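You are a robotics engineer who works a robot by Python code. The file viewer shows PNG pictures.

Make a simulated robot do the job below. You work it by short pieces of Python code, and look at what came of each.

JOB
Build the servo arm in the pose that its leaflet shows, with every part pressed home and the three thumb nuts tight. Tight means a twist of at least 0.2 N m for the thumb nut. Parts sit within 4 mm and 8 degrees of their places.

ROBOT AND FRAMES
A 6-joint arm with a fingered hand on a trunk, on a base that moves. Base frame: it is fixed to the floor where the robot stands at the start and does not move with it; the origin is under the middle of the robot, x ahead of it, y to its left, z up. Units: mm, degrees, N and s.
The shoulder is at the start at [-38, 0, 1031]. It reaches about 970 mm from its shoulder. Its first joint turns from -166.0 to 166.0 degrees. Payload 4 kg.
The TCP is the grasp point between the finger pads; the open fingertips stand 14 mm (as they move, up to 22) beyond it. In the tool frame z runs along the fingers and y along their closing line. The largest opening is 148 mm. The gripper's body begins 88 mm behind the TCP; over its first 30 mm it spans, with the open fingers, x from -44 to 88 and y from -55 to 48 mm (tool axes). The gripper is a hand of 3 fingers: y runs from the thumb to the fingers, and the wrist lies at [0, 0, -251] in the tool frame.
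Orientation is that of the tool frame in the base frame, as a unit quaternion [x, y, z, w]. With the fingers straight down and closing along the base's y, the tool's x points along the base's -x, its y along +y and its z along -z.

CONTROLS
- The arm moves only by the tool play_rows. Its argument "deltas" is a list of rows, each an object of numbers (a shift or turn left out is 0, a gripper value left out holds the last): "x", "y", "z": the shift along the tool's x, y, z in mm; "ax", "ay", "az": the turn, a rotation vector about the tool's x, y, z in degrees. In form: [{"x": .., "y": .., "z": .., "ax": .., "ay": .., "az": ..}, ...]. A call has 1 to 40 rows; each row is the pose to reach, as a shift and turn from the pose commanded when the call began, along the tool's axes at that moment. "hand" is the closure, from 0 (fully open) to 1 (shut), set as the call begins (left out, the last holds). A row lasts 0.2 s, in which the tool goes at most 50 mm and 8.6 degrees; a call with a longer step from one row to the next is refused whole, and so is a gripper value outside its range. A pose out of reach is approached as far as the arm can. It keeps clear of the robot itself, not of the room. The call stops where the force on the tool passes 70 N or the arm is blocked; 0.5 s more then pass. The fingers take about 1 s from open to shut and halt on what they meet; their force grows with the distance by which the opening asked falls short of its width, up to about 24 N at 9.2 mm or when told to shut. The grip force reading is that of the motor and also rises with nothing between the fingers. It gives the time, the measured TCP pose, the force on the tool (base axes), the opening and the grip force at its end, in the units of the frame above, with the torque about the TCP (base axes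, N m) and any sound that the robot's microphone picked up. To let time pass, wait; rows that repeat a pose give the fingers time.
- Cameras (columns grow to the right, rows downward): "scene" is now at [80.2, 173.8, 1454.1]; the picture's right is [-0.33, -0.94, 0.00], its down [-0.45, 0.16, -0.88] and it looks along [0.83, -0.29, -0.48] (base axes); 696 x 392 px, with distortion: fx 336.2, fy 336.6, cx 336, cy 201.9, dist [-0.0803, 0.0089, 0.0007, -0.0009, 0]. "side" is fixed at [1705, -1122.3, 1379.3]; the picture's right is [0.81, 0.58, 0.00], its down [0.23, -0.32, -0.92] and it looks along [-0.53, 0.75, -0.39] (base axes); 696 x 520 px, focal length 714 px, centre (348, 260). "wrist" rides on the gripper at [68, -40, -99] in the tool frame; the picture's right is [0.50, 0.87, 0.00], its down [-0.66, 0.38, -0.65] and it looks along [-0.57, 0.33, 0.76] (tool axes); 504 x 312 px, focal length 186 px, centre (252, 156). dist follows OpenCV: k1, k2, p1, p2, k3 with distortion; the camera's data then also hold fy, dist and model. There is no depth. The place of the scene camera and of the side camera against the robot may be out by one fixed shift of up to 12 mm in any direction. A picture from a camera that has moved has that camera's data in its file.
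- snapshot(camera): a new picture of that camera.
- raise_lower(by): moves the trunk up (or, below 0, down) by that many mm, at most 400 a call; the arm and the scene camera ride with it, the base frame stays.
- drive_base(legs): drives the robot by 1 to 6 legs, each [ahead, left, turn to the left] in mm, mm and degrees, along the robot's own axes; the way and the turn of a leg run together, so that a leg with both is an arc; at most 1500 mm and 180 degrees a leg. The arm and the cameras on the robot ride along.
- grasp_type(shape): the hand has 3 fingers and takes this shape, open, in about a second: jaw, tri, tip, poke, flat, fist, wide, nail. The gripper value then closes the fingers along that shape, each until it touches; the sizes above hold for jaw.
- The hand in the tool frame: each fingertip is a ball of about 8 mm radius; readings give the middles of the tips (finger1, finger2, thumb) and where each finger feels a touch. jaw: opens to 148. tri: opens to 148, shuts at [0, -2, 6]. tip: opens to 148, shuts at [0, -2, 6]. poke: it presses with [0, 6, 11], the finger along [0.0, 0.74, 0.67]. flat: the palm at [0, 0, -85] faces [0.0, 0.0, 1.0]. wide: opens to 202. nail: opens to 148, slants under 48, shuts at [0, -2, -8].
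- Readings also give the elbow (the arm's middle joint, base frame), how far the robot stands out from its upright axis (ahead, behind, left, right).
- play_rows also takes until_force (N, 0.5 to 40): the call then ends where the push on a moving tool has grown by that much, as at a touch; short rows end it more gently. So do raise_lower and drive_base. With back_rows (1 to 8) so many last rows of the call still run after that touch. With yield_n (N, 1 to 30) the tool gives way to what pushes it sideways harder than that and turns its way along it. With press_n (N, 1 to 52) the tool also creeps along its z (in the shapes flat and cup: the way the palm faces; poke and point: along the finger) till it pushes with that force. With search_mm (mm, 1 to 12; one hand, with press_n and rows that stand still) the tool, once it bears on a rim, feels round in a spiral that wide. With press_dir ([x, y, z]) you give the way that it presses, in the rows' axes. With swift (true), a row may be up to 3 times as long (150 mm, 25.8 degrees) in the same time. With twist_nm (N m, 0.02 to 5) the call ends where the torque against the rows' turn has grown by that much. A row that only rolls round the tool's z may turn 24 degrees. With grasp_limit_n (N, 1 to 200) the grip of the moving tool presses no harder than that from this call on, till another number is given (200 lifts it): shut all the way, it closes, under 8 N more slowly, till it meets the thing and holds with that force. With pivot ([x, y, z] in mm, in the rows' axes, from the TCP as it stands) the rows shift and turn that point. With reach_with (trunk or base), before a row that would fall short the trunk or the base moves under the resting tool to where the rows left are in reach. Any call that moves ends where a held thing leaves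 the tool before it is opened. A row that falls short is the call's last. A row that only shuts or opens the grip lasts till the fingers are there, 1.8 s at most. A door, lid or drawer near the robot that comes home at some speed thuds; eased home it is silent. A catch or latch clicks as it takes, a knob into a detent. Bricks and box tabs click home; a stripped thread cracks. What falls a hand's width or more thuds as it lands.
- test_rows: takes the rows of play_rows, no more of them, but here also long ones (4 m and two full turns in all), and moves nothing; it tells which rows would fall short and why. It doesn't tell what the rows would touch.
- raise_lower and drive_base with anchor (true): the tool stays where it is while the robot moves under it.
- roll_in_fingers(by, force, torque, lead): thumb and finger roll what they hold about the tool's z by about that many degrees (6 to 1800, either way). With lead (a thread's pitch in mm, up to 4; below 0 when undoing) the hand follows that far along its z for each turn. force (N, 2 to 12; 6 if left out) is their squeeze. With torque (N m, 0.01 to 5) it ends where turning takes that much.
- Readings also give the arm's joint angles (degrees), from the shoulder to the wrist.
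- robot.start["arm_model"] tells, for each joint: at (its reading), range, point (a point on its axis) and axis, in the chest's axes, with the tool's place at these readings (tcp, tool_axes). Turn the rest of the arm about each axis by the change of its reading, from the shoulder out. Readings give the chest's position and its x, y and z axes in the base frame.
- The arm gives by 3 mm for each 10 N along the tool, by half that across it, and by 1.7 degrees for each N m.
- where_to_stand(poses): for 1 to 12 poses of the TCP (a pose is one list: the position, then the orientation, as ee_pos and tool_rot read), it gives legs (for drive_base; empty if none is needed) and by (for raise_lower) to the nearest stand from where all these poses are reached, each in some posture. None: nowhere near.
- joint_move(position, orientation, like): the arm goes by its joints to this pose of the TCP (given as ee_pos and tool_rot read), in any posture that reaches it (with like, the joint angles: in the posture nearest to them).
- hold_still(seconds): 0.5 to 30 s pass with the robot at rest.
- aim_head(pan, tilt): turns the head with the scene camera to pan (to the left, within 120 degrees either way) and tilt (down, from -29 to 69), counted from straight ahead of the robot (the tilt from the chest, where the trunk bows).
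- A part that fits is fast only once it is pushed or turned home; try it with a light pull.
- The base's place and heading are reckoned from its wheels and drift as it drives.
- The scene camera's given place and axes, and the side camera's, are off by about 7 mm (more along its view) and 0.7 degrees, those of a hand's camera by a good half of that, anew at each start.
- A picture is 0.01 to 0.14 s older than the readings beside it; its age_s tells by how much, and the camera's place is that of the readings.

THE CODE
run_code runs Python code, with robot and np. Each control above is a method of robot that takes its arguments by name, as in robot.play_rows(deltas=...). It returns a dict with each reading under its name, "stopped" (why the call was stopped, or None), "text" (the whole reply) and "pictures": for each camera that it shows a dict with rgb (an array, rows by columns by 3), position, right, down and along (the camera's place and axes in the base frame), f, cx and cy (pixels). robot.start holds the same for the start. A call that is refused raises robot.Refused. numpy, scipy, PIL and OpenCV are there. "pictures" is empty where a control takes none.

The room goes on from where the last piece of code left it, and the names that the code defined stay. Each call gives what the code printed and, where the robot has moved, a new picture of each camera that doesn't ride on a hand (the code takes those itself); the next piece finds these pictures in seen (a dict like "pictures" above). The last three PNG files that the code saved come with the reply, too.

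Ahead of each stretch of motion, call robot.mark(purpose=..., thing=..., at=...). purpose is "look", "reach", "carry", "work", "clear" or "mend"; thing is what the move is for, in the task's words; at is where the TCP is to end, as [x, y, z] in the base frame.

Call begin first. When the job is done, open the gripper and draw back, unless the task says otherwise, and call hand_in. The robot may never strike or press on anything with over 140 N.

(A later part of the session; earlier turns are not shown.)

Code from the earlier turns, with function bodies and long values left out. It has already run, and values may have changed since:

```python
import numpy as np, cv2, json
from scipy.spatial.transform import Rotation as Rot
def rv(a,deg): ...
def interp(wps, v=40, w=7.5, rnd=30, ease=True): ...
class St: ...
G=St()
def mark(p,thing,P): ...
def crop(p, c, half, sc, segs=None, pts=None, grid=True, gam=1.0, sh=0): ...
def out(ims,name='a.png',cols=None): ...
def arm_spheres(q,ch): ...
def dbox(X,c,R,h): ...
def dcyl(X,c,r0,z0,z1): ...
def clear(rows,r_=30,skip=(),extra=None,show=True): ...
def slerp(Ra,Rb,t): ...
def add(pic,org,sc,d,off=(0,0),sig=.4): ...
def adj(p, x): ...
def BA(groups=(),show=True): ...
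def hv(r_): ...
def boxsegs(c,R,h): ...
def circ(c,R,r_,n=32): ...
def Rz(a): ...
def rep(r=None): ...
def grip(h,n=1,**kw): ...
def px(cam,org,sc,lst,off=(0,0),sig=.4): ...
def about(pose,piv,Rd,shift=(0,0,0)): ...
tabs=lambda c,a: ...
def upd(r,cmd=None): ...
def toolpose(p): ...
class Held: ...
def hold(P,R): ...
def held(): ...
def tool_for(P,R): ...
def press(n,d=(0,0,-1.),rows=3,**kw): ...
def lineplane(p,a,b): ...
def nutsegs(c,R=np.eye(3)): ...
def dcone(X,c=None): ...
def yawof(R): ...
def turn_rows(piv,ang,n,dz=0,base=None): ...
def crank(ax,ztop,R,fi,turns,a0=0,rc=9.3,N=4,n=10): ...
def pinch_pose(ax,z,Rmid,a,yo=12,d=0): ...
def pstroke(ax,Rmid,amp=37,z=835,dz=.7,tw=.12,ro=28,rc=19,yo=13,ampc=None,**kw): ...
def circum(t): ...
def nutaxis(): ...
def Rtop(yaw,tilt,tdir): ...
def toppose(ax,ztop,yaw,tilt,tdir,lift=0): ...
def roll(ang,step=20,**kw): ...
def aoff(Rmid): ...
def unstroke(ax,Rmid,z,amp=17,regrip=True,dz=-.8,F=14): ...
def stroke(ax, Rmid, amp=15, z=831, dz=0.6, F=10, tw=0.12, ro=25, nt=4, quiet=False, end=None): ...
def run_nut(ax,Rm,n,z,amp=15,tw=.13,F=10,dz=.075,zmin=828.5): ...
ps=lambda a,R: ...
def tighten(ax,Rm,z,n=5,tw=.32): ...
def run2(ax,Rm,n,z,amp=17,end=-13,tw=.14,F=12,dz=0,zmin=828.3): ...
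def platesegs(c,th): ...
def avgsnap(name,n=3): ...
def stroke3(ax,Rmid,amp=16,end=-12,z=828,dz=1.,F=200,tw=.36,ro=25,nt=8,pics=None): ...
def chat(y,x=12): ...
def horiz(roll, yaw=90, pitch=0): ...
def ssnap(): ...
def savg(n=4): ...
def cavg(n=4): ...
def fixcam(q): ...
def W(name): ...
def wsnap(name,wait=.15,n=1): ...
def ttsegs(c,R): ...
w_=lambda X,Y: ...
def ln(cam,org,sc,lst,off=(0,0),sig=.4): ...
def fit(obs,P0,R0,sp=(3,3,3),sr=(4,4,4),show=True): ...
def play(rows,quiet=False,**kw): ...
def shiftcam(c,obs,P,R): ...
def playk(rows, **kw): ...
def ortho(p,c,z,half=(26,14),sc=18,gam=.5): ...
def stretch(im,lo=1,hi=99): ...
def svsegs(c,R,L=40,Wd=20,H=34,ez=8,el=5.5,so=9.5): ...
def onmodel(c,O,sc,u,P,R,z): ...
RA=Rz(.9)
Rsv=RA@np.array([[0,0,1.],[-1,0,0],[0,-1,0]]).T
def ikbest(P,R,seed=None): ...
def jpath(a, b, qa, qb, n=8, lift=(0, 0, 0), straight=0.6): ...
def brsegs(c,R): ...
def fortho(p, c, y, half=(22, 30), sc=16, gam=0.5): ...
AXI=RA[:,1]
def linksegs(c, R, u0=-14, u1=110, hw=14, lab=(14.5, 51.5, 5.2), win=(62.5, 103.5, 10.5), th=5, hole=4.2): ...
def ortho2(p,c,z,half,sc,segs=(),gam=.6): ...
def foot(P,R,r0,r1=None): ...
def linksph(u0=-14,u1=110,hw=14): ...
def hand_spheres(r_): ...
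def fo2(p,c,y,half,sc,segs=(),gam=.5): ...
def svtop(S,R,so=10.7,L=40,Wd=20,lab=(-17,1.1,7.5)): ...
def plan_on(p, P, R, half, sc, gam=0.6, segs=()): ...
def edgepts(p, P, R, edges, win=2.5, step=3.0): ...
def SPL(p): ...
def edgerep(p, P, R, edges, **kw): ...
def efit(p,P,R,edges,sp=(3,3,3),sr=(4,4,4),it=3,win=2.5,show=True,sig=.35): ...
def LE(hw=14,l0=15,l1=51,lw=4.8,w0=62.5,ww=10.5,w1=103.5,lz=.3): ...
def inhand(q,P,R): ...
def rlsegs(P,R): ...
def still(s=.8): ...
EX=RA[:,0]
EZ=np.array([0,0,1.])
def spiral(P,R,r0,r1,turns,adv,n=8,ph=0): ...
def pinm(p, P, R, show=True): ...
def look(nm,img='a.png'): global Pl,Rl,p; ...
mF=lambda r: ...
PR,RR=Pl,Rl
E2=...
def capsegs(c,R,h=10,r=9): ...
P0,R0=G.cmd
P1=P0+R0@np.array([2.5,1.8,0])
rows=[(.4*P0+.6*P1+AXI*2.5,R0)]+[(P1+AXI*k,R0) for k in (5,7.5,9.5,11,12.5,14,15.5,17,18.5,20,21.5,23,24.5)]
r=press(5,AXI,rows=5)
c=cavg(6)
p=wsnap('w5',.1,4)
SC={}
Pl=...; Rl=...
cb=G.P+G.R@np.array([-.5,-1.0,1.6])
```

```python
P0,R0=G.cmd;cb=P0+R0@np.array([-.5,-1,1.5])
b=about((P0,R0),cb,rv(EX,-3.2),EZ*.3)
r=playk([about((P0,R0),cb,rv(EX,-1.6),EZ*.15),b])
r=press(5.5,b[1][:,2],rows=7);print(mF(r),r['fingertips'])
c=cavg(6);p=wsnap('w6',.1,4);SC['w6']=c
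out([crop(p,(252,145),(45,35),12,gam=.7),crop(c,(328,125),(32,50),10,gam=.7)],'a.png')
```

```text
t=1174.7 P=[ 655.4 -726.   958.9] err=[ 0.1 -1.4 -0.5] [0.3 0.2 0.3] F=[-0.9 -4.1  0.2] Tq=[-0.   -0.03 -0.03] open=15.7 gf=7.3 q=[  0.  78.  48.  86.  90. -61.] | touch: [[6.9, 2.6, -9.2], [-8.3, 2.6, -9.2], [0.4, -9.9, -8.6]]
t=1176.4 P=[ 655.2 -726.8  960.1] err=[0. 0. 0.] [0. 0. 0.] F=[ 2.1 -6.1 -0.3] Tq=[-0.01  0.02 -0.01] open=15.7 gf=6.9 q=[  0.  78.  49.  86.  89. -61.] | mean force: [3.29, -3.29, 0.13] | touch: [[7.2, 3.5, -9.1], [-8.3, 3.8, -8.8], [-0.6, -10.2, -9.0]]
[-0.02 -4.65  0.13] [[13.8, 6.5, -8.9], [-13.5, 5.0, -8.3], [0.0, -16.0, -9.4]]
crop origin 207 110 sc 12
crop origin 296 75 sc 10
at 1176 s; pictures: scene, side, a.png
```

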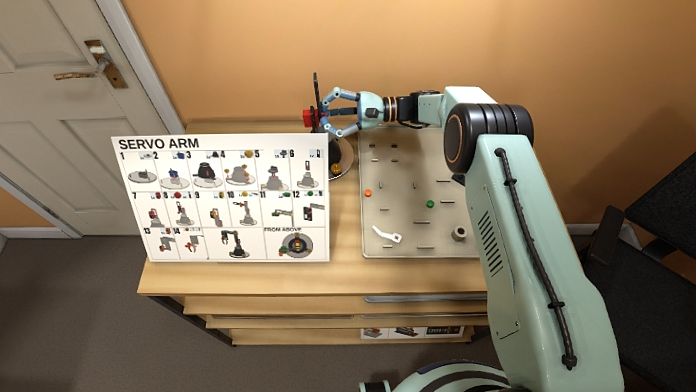

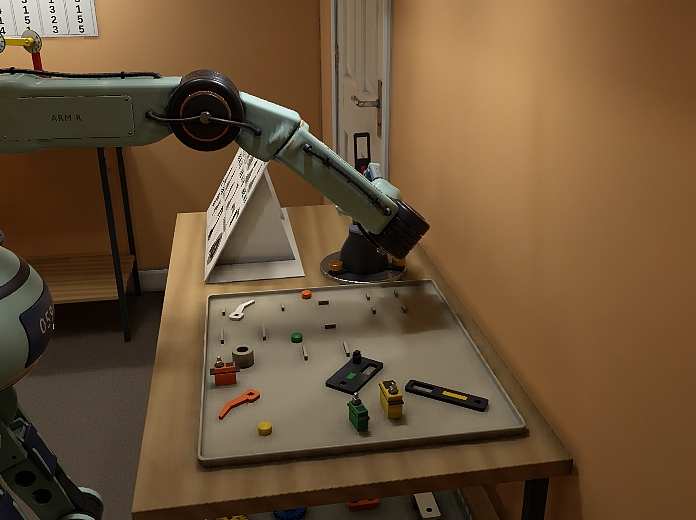

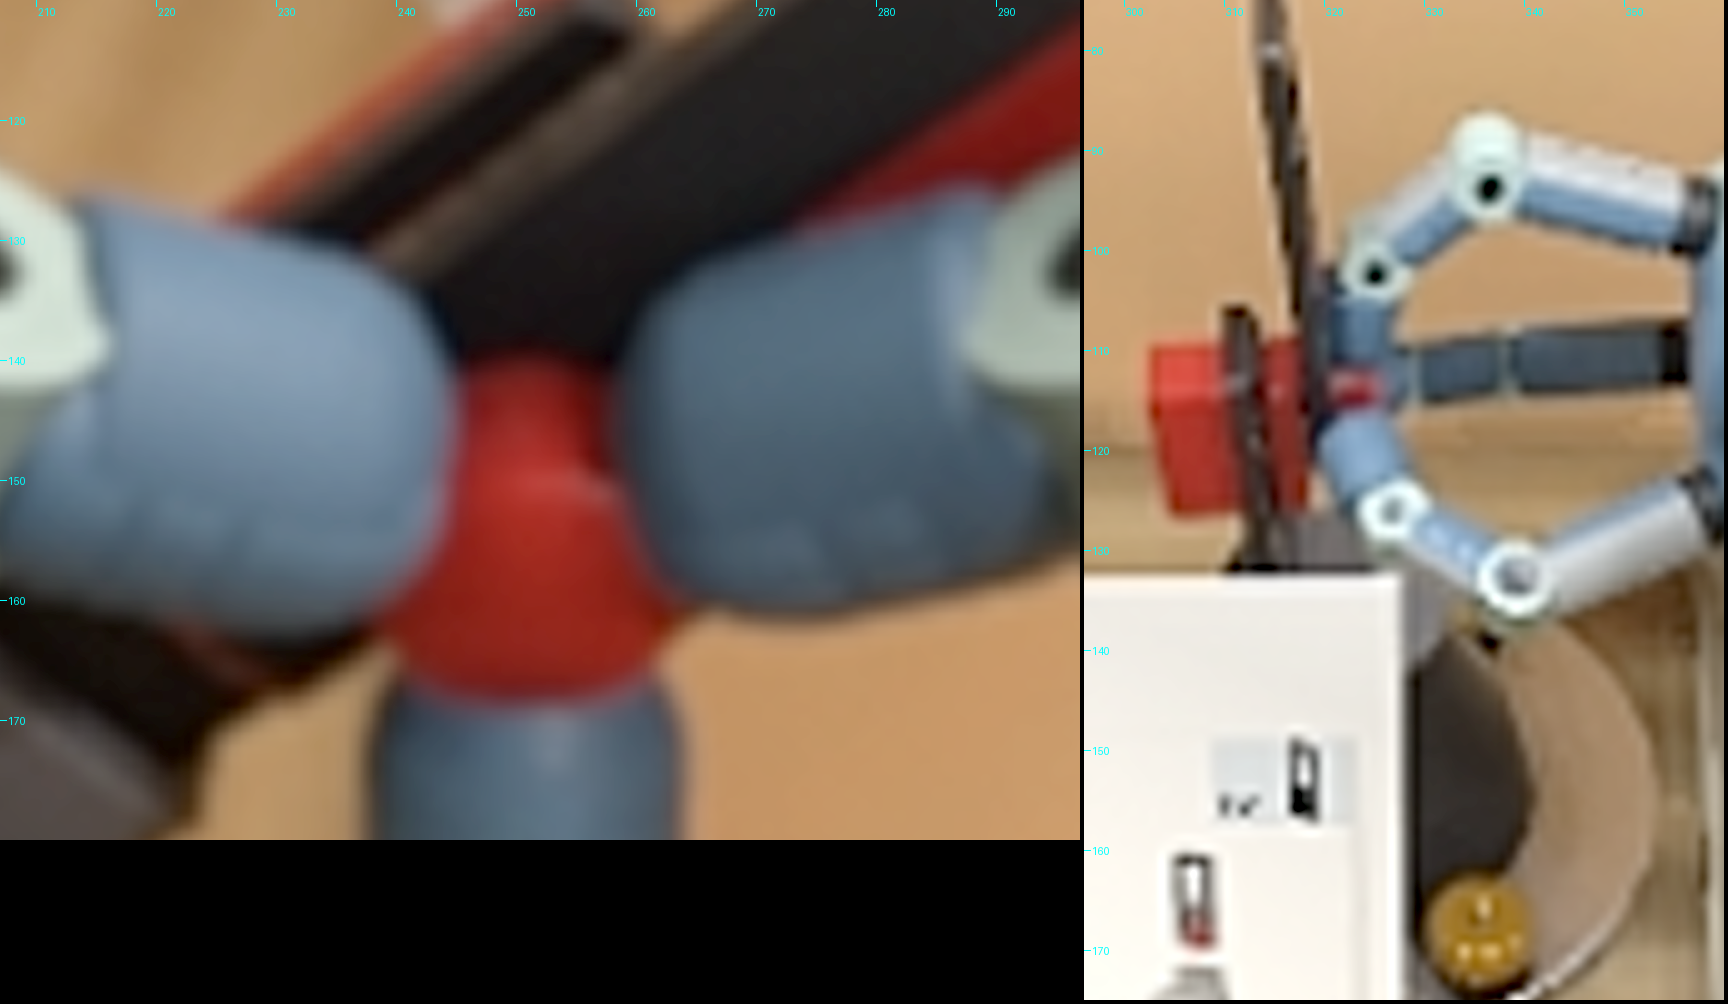

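```python
P0,R0=G.cmd;d=R0[:,2]
r=playk([(P0+d*k,R0) for k in (.7,1.4,2.1,2.8,3.5,4.2)],until_force=2.8);print((G.P-P0)@RA);F=still(.5)
c=cavg(6);p=wsnap('w7',.1,4);SC['w7']=c
out([crop(SC['w6'],(328,125),(32,55),10,gam=.7),crop(c,(328,125),(32,55),10,gam=.7)],'a.png')
```

```text
t=1177.8 P=[ 655.6 -727.   960. ] err=[0. 0. 0.] [0. 0. 0.] F=[ 0.6 -3.8  0.3] Tq=[ 0.04 -0.05  0.  ] open=16.4 gf=7.2 q=[  0.  78.  48.  86.  90. -61.] | touch: [[7.7, 3.7, -9.2], [-8.3, 4.0, -8.7], [0.0, -9.5, -9.5]] | stopped in row 5: the force on the tool changed by as much as was asked; the commanded pose now lies on the row's line, as far along as the tool got
[ 0.34 -3.08  0.06]
mean F (T) [ 0.04 -4.05  0.44] P [ 655.6 -727.1  960. ] [[5.9, 3.9, -9.2], [-7.9, 3.2, -8.8], [0.8, -9.5, -9.0]] 16.4
crop origin 296 70 sc 10
crop origin 296 70 sc 10
at 1178 s; pictures: scene, side, a.png
```

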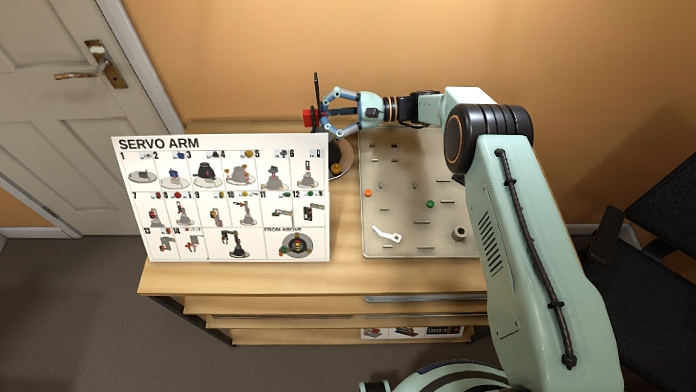

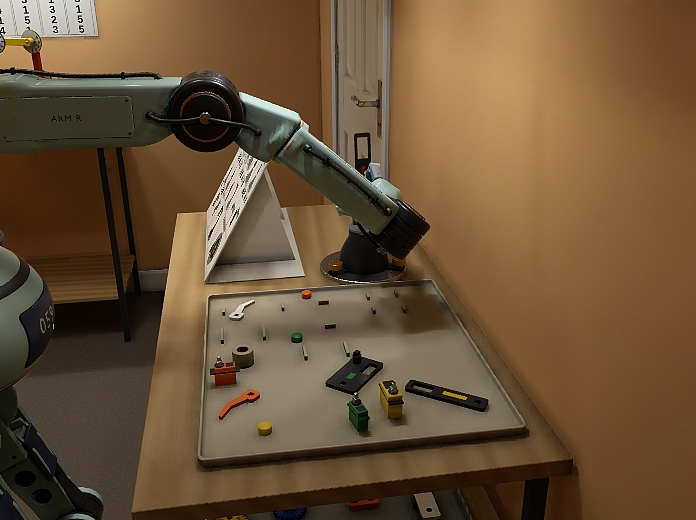

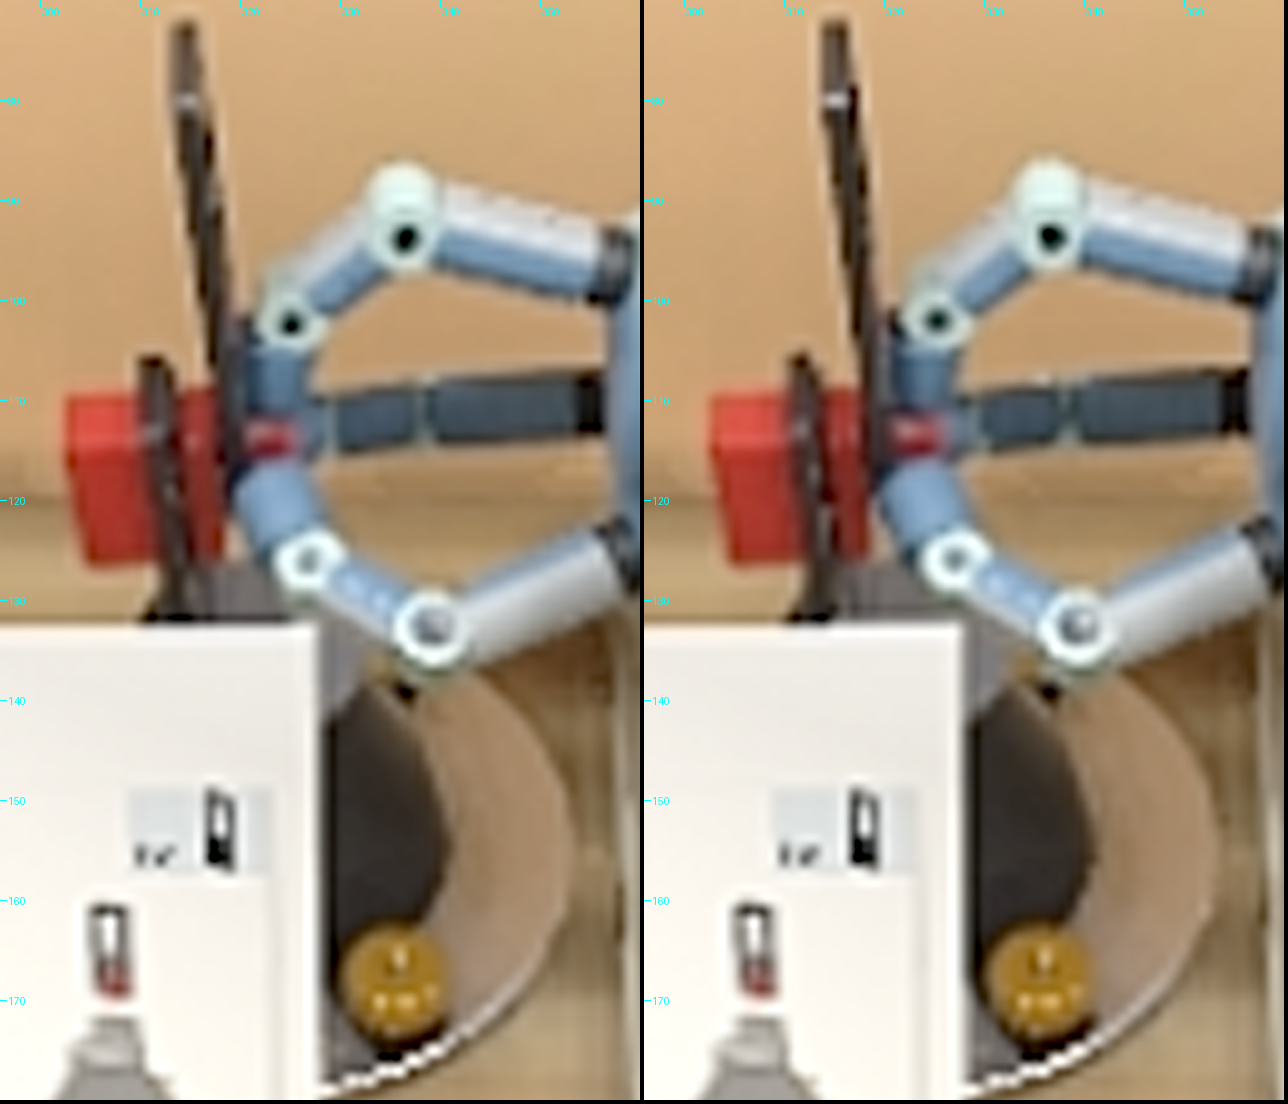

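```python
P0,R0=G.cmd;cb=P0+R0@np.array([-.5,-1,1.5])
rows=[about((P0,R0),cb,rv(EX,3.6*t),-AXI*10.5*t-EZ*1.2*t) for t in (.15,.3,.45,.6,.75,.88,1,1,1,1)]
r=playk(rows);print(mF(r),r['fingertips'])
c=cavg(6);p=wsnap('w8',.1,4);SC['w8']=c
out([crop(p,(252,145),(45,35),12,gam=.7),crop(c,(324,105),(22,36),14,gam=.7)],'a.png')
```

```text
t=1180.3 P=[ 655.5 -736.6  958.6] err=[-0.3  1.  -0.1] [ 0.1 -0.1 -0.2] F=[ 0.1 -0.6 -0.8] Tq=[0.03 0.03 0.02] open=15.8 gf=7.0 q=[  1.  81.  46.  89.  92. -61.] | mean force: [-0.06, 0.24, -0.2] | touch: [[7.5, 4.6, -8.7], [-8.1, 2.9, -8.2], [0.6, -9.7, -9.5]]
[ 0.13  0.21 -0.2 ] [[12.4, 5.6, -9.2], [-13.5, 5.0, -8.3], [0.0, -16.0, -9.4]]
crop origin 207 110 sc 12
crop origin 302 69 sc 14
at 1180 s; pictures: scene, side, a.png
```

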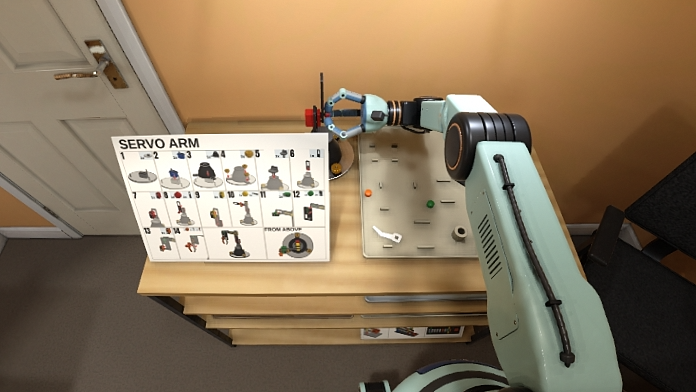

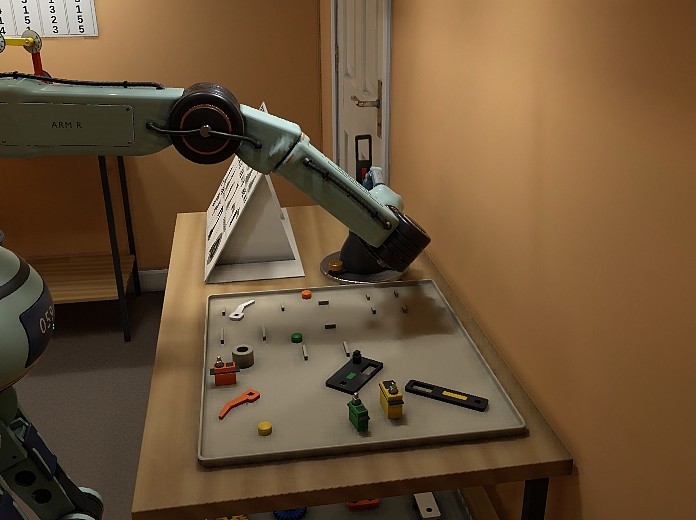

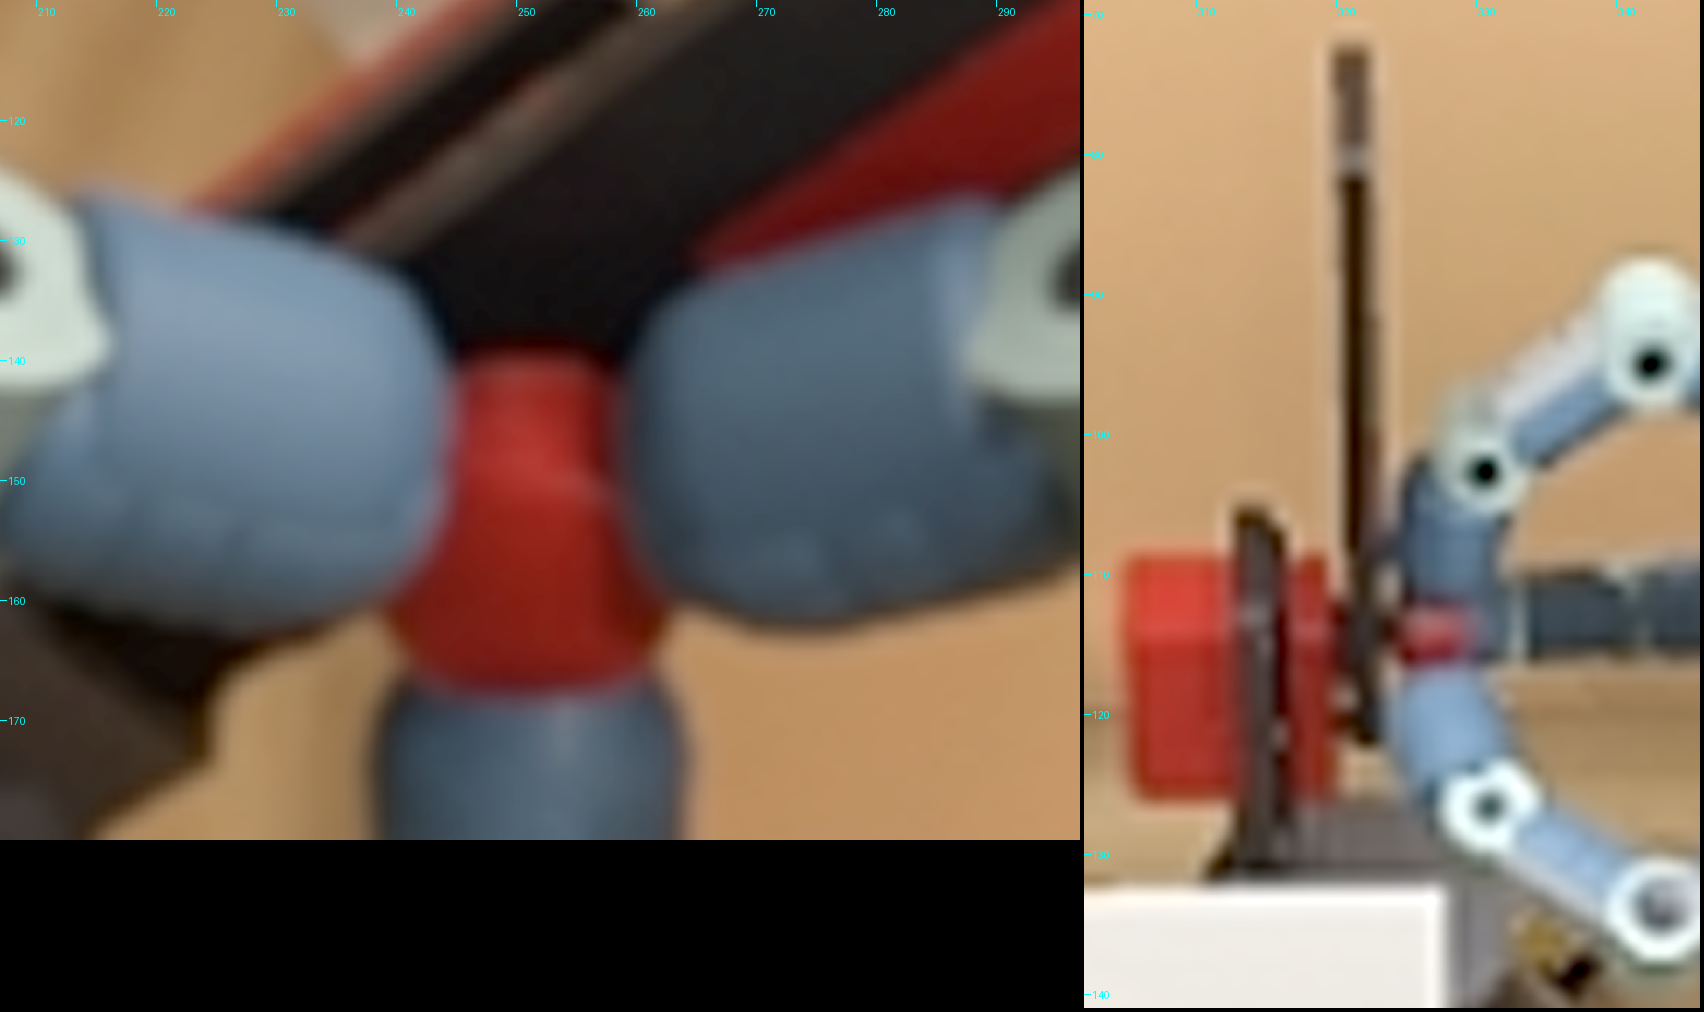

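```python
P0,R0=G.cmd
r=playk([(P0+AXI*k,R0) for k in (1.5,3,4.5)])
P1=P0+AXI*4.5
r=playk([(P1,R0)]*2,hand=1-26/148,grasp_limit_n=200)
r=playk(interp([G.cmd,(P1-AXI*16,R0)],v=6))
p=wsnap('w9',.1,4);c=cavg(6);SC['w9']=c
out([crop(p,(252,140),(45,35),12,gam=.7),crop(c,(324,105),(22,36),14,gam=.7)],'a.png');print(r['fingertips'])
```

```text
t=1181.4 P=[ 654.4 -731.8  958.9] err=[-1.3  1.3  0.2] [ 0.1 -0.1 -0.2] F=[0.2 0.4 0. ] Tq=[-0.01  0.01 -0.03] open=16.2 gf=7.1 q=[  1.  80.  47.  89.  92. -62.] | touch: [[8.3, 3.7, -8.7], [-8.7, 4.4, -8.8], [0.2, -10.8, -8.9]]
t=1182.6 P=[ 654.4 -732.1  958.6] err=[-1.3  1.  -0.1] [ 0.1 -0.1 -0.2] F=[-0.1  0.3 -0.6] Tq=[-0.01  0.01 -0.01] open=25.1 gf=0.0 q=[  1.  81.  46.  89.  92. -62.] | mean force: [0.21, 0.03, -0.12]
t=1183.7 P=[ 655.  -749.1  958.1] err=[-0.9 -0.  -0.6] [ 0.   0.1 -0.3] F=[ 0.1 -0.6  0.3] Tq=[-0.   -0.01  0.03] open=25.6 gf=0.0 q=[  2.  81.  46.  88.  93. -61.]
crop origin 207 105 sc 12
crop origin 302 69 sc 14
[[17.9, 9.6, -7.9], [-18.2, 11.2, -8.0], [0.1, -21.1, -7.7]]
at 1184 s; pictures: scene, side, a.png
```

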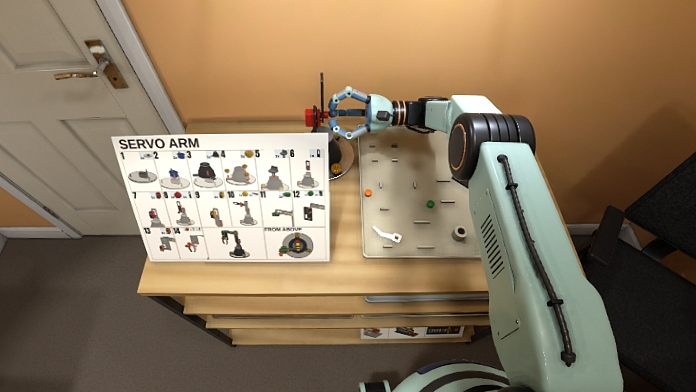

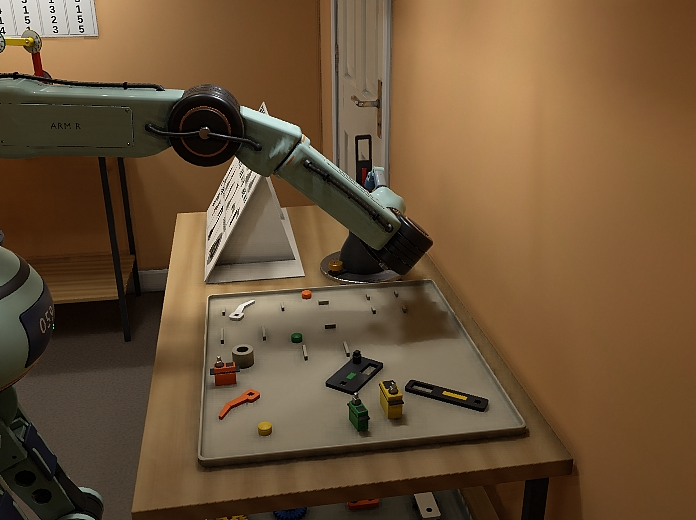

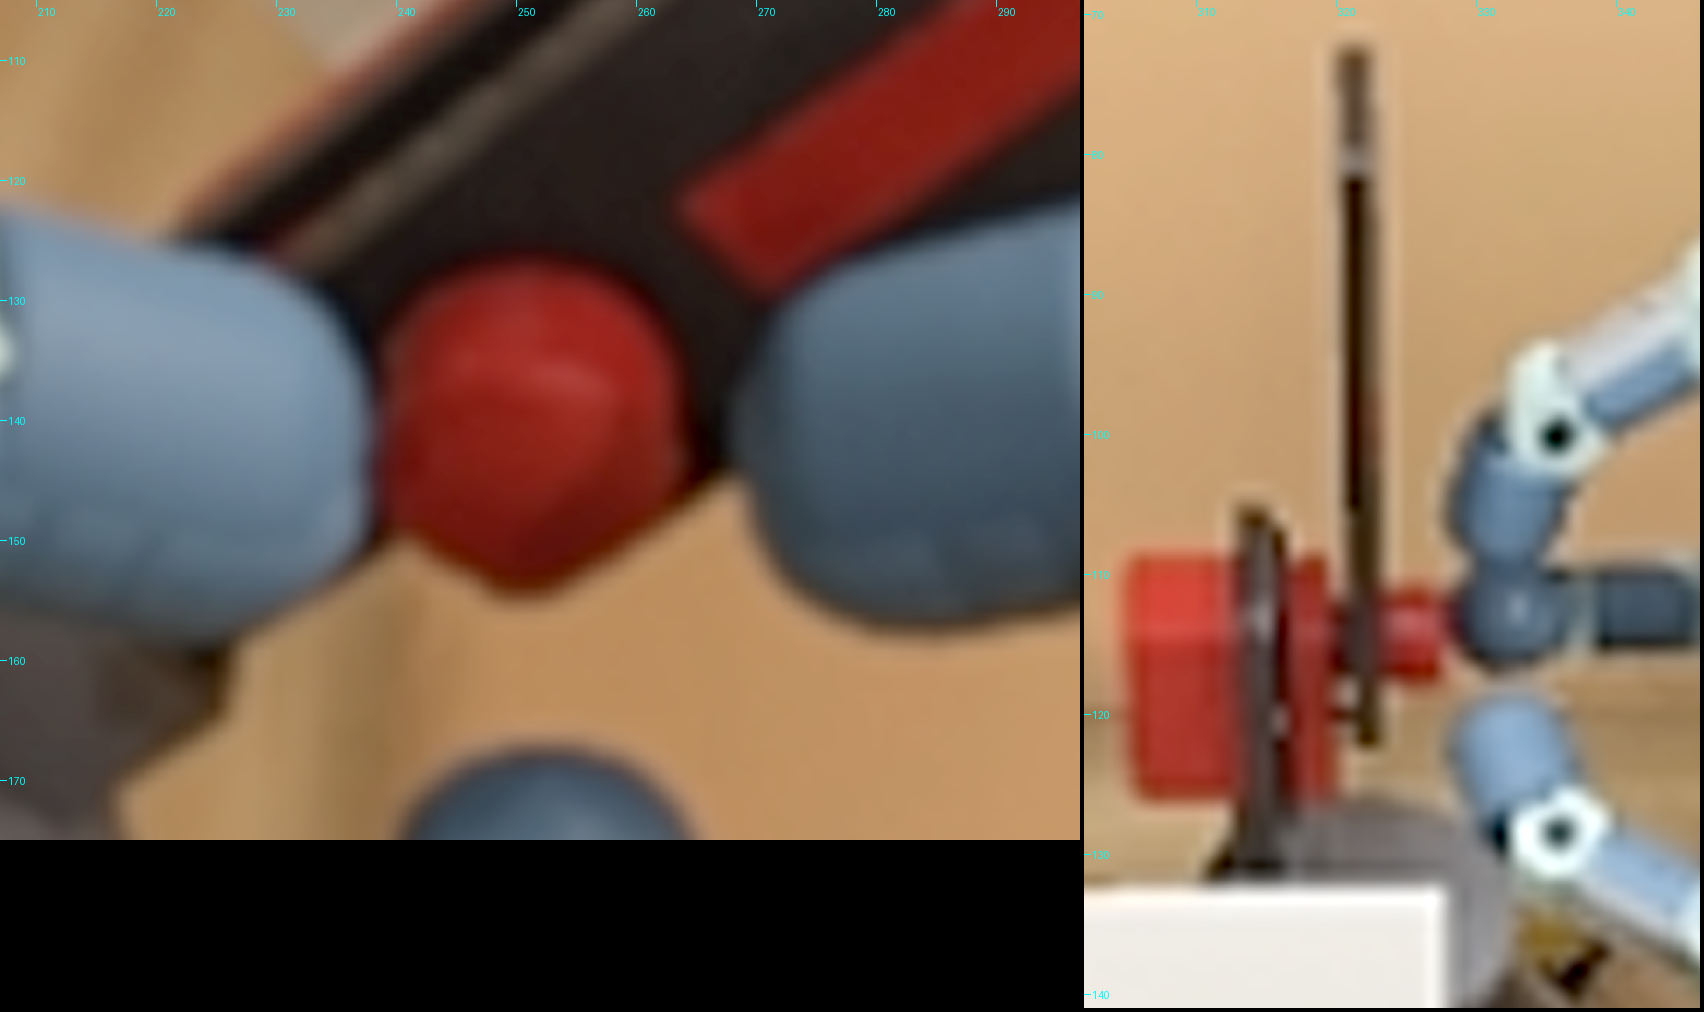

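```python
P0,R0=G.cmd
P1=P0-AXI*3.5+R0@np.array([-.5,0,0])
r=playk([(P0-AXI*3.5,R0)])
r=playk([(P1,R0)]*3,hand=1-3/148);print(r['fingertips'])
mark('work','red cap',P1+AXI*10)
rows=[about((P1,R0),P1,rv(EX,-3*min(1,k/11)),AXI*k+EZ*k*.08) for k in (2,4,5.5,7,8.5,10,11.5,13,14,15,16)]
r=playk(rows,until_force=5);print((G.P-P1)@RA,r['fingertips'])
p=wsnap('w10',.1,4);c=cavg(6);SC['w10']=c
out([crop(p,(252,140),(45,35),12,gam=.7),crop(c,(324,105),(22,36),14,gam=.7)],'a.png')
```

```text
t=1184.4 P=[ 654.5 -751.9  958.3] err=[-1.5  0.7 -0.4] [ 0.1 -0.1 -0.4] F=[-0.4 -0.6 -0.2] Tq=[-0.03 -0.01  0.03] open=25.6 gf=0.0 q=[  3.  81.  46.  88.  94. -61.]
t=1185.9 P=[ 654.5 -752.   958.3] err=[-1.6  0.6  0.1] [ 0.1 -0.1 -0.4] F=[0.4 0.5 0.2] Tq=[0.01 0.04 0.02] open=3.5 gf=0.0 q=[  3.  81.  46.  88.  94. -61.] | mean force: [-0.12, -0.28, 0.36]
[[7.7, 5.3, -8.6], [-8.7, 5.8, -7.6], [-0.8, -10.5, -7.7]]
t=1188.8 P=[ 655.  -739.   960.9] err=[0. 0. 0.] [0. 0. 0.] F=[ 0.6 -2.2  0.8] Tq=[ 0.01 -0.    0.04] open=3.1 gf=0.1 q=[  2.  79.  48.  86.  91. -61.] | touch: [[3.2, 3.2, -1.4], [-2.7, 3.1, -1.1], [-0.6, -6.4, -1.2]] | stopped in row 11: the force on the tool changed by as much as was asked; the commanded pose now lies on the row's line, as far along as the tool got
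[-0.92 13.61  2.66] [[7.7, 5.3, -8.6], [-8.0, 4.3, -7.6], [0.3, -8.8, -8.6]]
crop origin 207 105 sc 12
crop origin 302 69 sc 14
at 1189 s; pictures: scene, side, a.png
```

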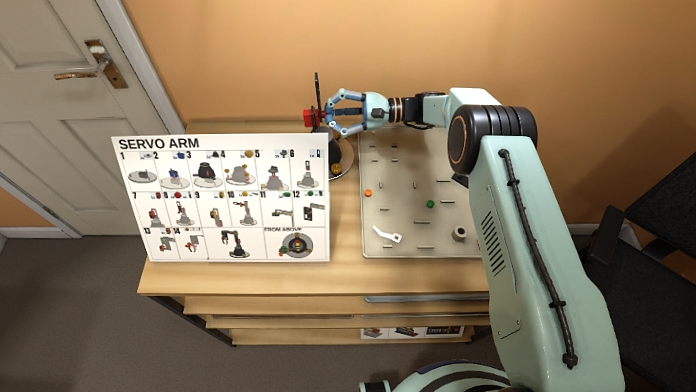

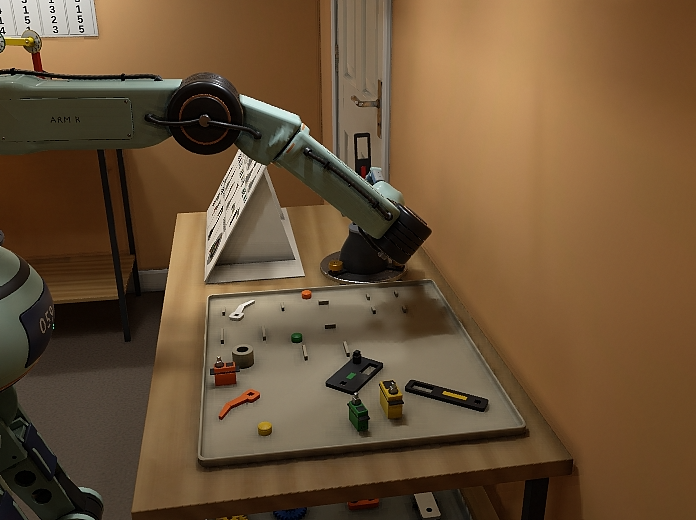

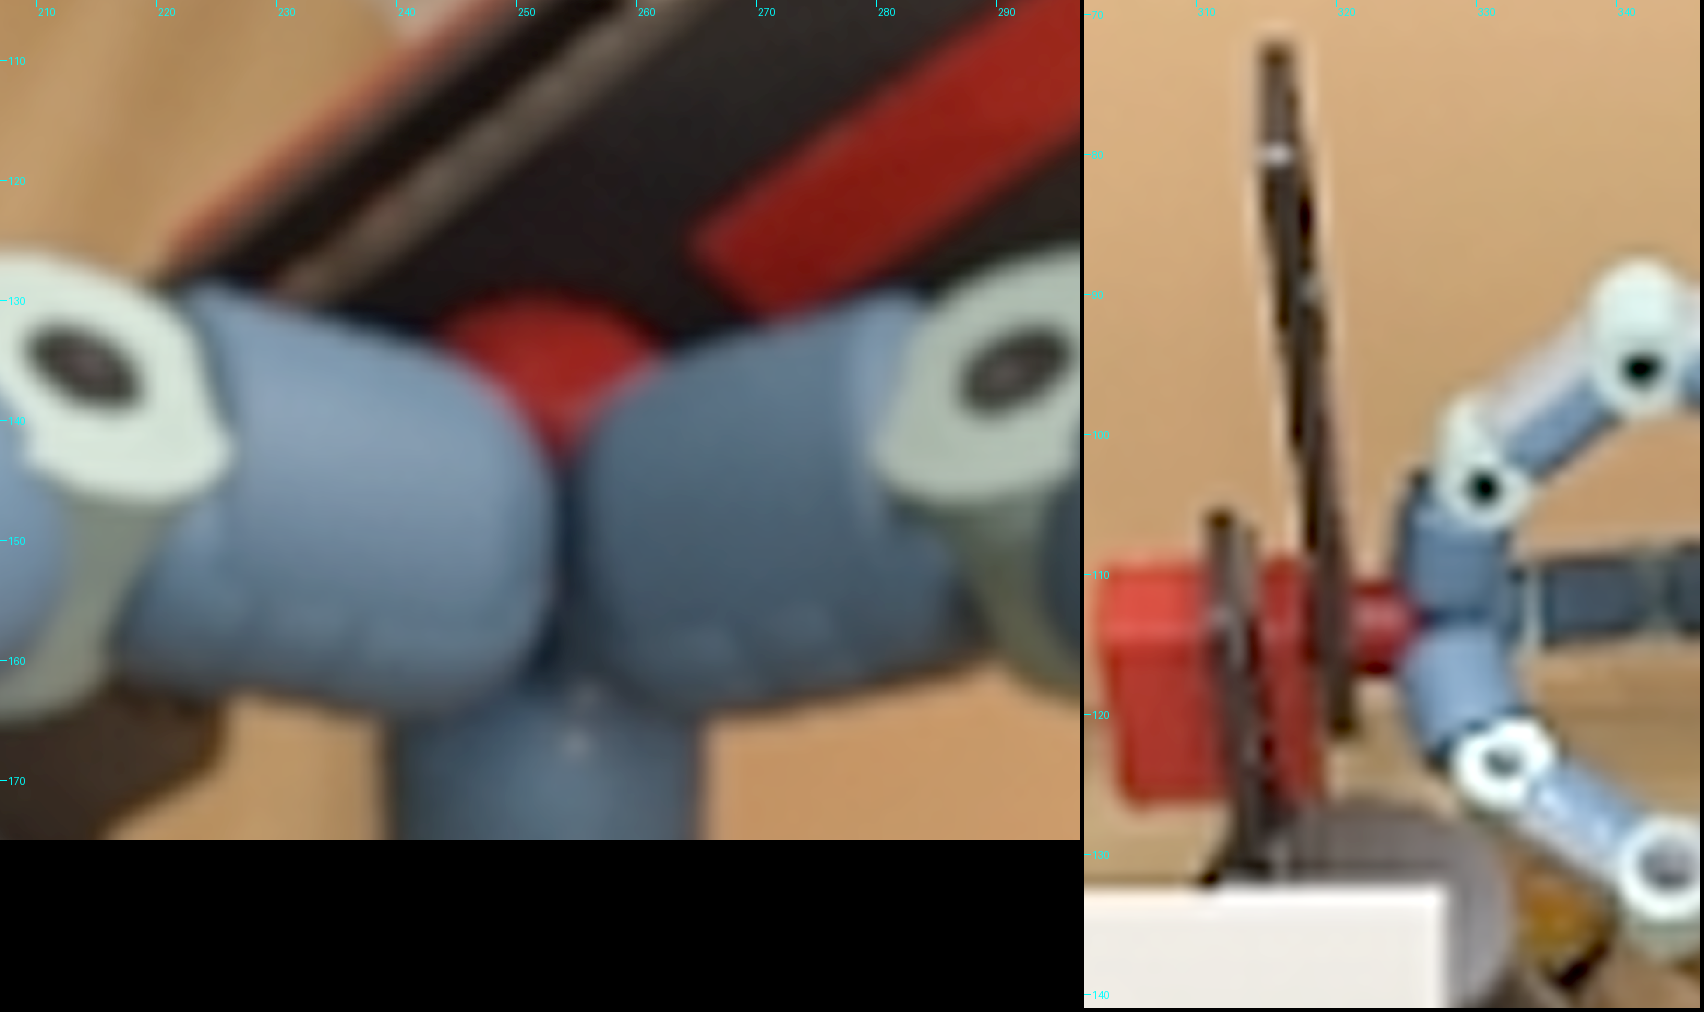

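```python
P1,R1=G.cmd
Pa=np.array([654.8,-750,958.6]);Pc=np.array([654.5,-732.7,958.6]);Rc=RA@horiz(70)
mark('mend','red cap',Pc)
r=playk([(.6*P1+.4*Pa,slerp(R1,Rc,.5)),(Pa,Rc)])
r=playk([(Pa,Rc)]*2+interp([(Pa,Rc),(Pc,Rc)],v=6),hand=1-26/148)
r=playk([(Pc,Rc)]*3,hand=1.0,grasp_limit_n=7);print(r['fingertips'],mF(r))
p=wsnap('w11',.1,4);c=cavg(6)
out([crop(p,(252,145),(45,35),12,gam=.7),crop(c,(324,105),(22,36),14,gam=.7)],'a.png')
```

```text
t=1189.7 P=[ 655.6 -747.5  955.7] err=[ 0.8  2.5 -2.9] [-0.3  0.1  0.2] F=[ 0.2 -0.1  0.1] Tq=[-0.06 -0.01  0.02] open=3.5 gf=0.1 q=[  2.  81.  45.  87.  93. -61.] | heard: snap
t=1191.8 P=[ 654.6 -730.9  957.3] err=[ 0.1  1.8 -1.3] [-0.3  0.1  0.2] F=[-0.1 -0.6 -0.4] Tq=[-0.03 -0.01  0.02] open=26.0 gf=0.0 q=[  1.  81.  45.  88.  92. -61.]
t=1193.0 P=[ 654.4 -731.1  957.7] err=[-0.1  1.6 -0.9] [-0.3 -0.   0.3] F=[ 0.4 -0.1  1. ] Tq=[-0.01 -0.02 -0.03] open=14.5 gf=4.7 q=[  1.  81.  45.  88.  92. -61.] | mean force: [0.1, 0.1, 0.35] | touch: [[9.4, 5.7, -7.7], [-6.1, 3.9, -8.2], [0.1, -9.7, -8.3]]
[[14.4, 7.8, -7.9], [-11.9, 7.0, -8.9], [0.7, -14.9, -7.8]] [ 0.14 -0.    0.35]
crop origin 207 110 sc 12
crop origin 302 69 sc 14
at 1193 s; pictures: scene, side, a.png
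```

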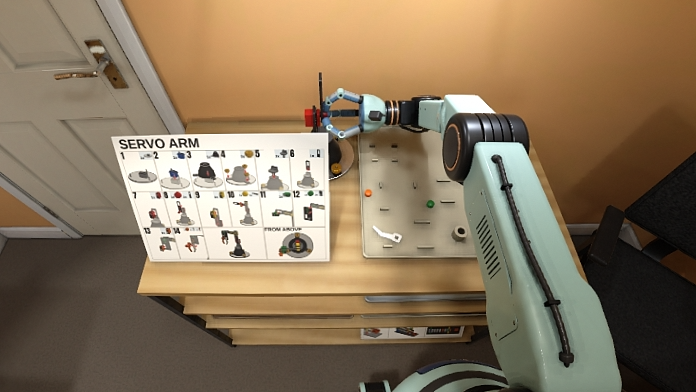

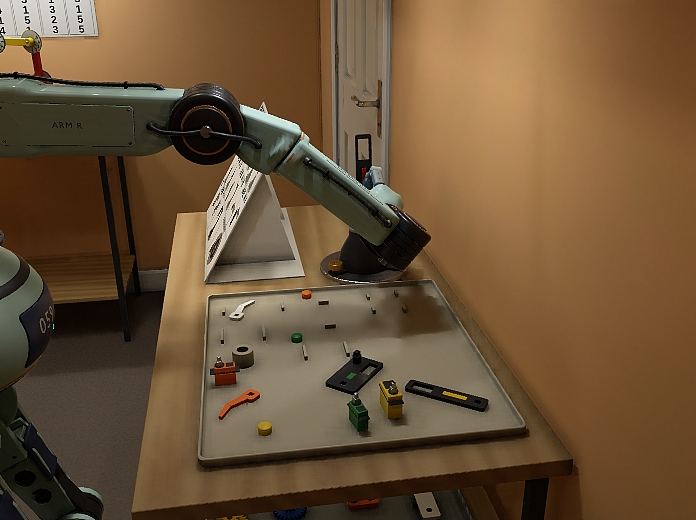

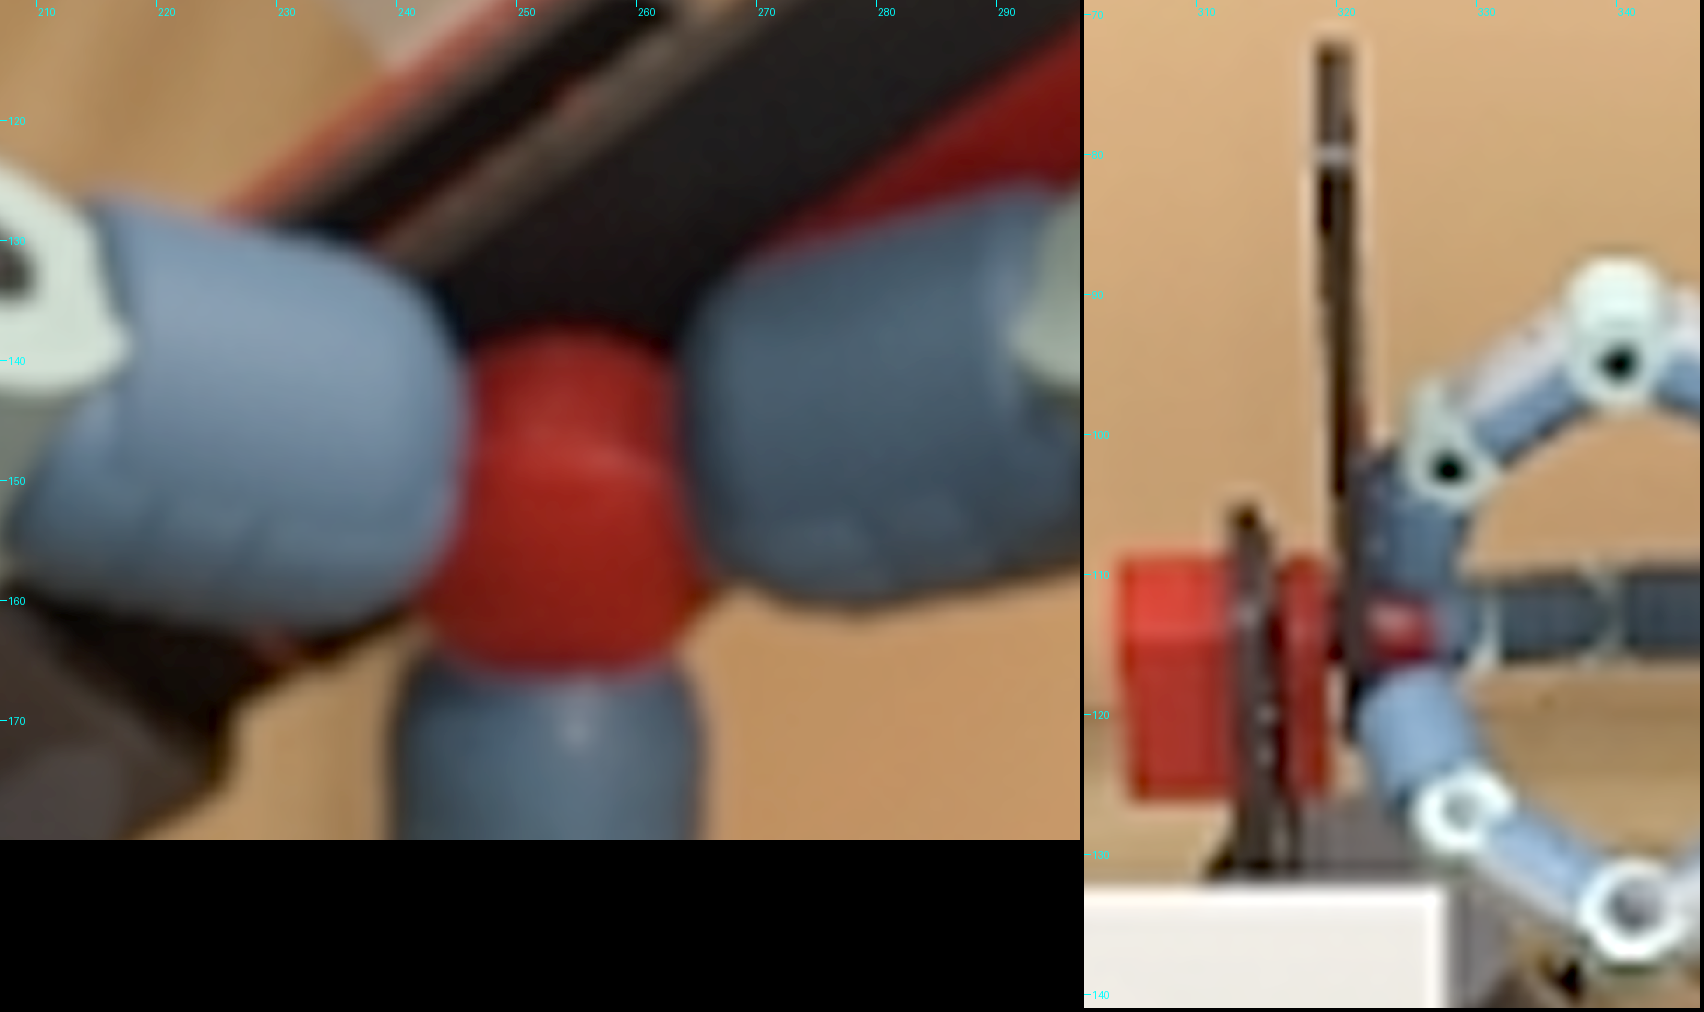

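```python
P0,R0=G.cmd
r=playk([(P0-AXI*k,R0) for k in (1.2,2.4,3.6,4.8,6)]+[(P0-AXI*6,R0)]*3);print(mF(r))
p=wsnap('w12',.1,4);c=cavg(6);SC['w12']=c
out([crop(p,(252,145),(45,35),12,gam=.7),crop(c,(324,105),(22,36),14,gam=.7)],'a.png')
```

```text
t=1194.7 P=[ 655.2 -734.6  956.1] err=[ 0.6  4.1 -2.5] [-0.3  0.1  0.4] F=[0.  3.1 0. ] Tq=[0.07 0.01 0.02] open=13.6 gf=7.3 q=[  1.  81.  45.  88.  92. -61.] | mean force: [-2.55, 2.59, 0.16] | touch: [[9.7, 5.3, -8.1], [-6.8, 3.3, -8.5], [-0.4, -8.4, -7.6]]
[0.05 3.63 0.16]
crop origin 207 110 sc 12
crop origin 302 69 sc 14
at 1195 s; pictures: scene, side, a.png
```

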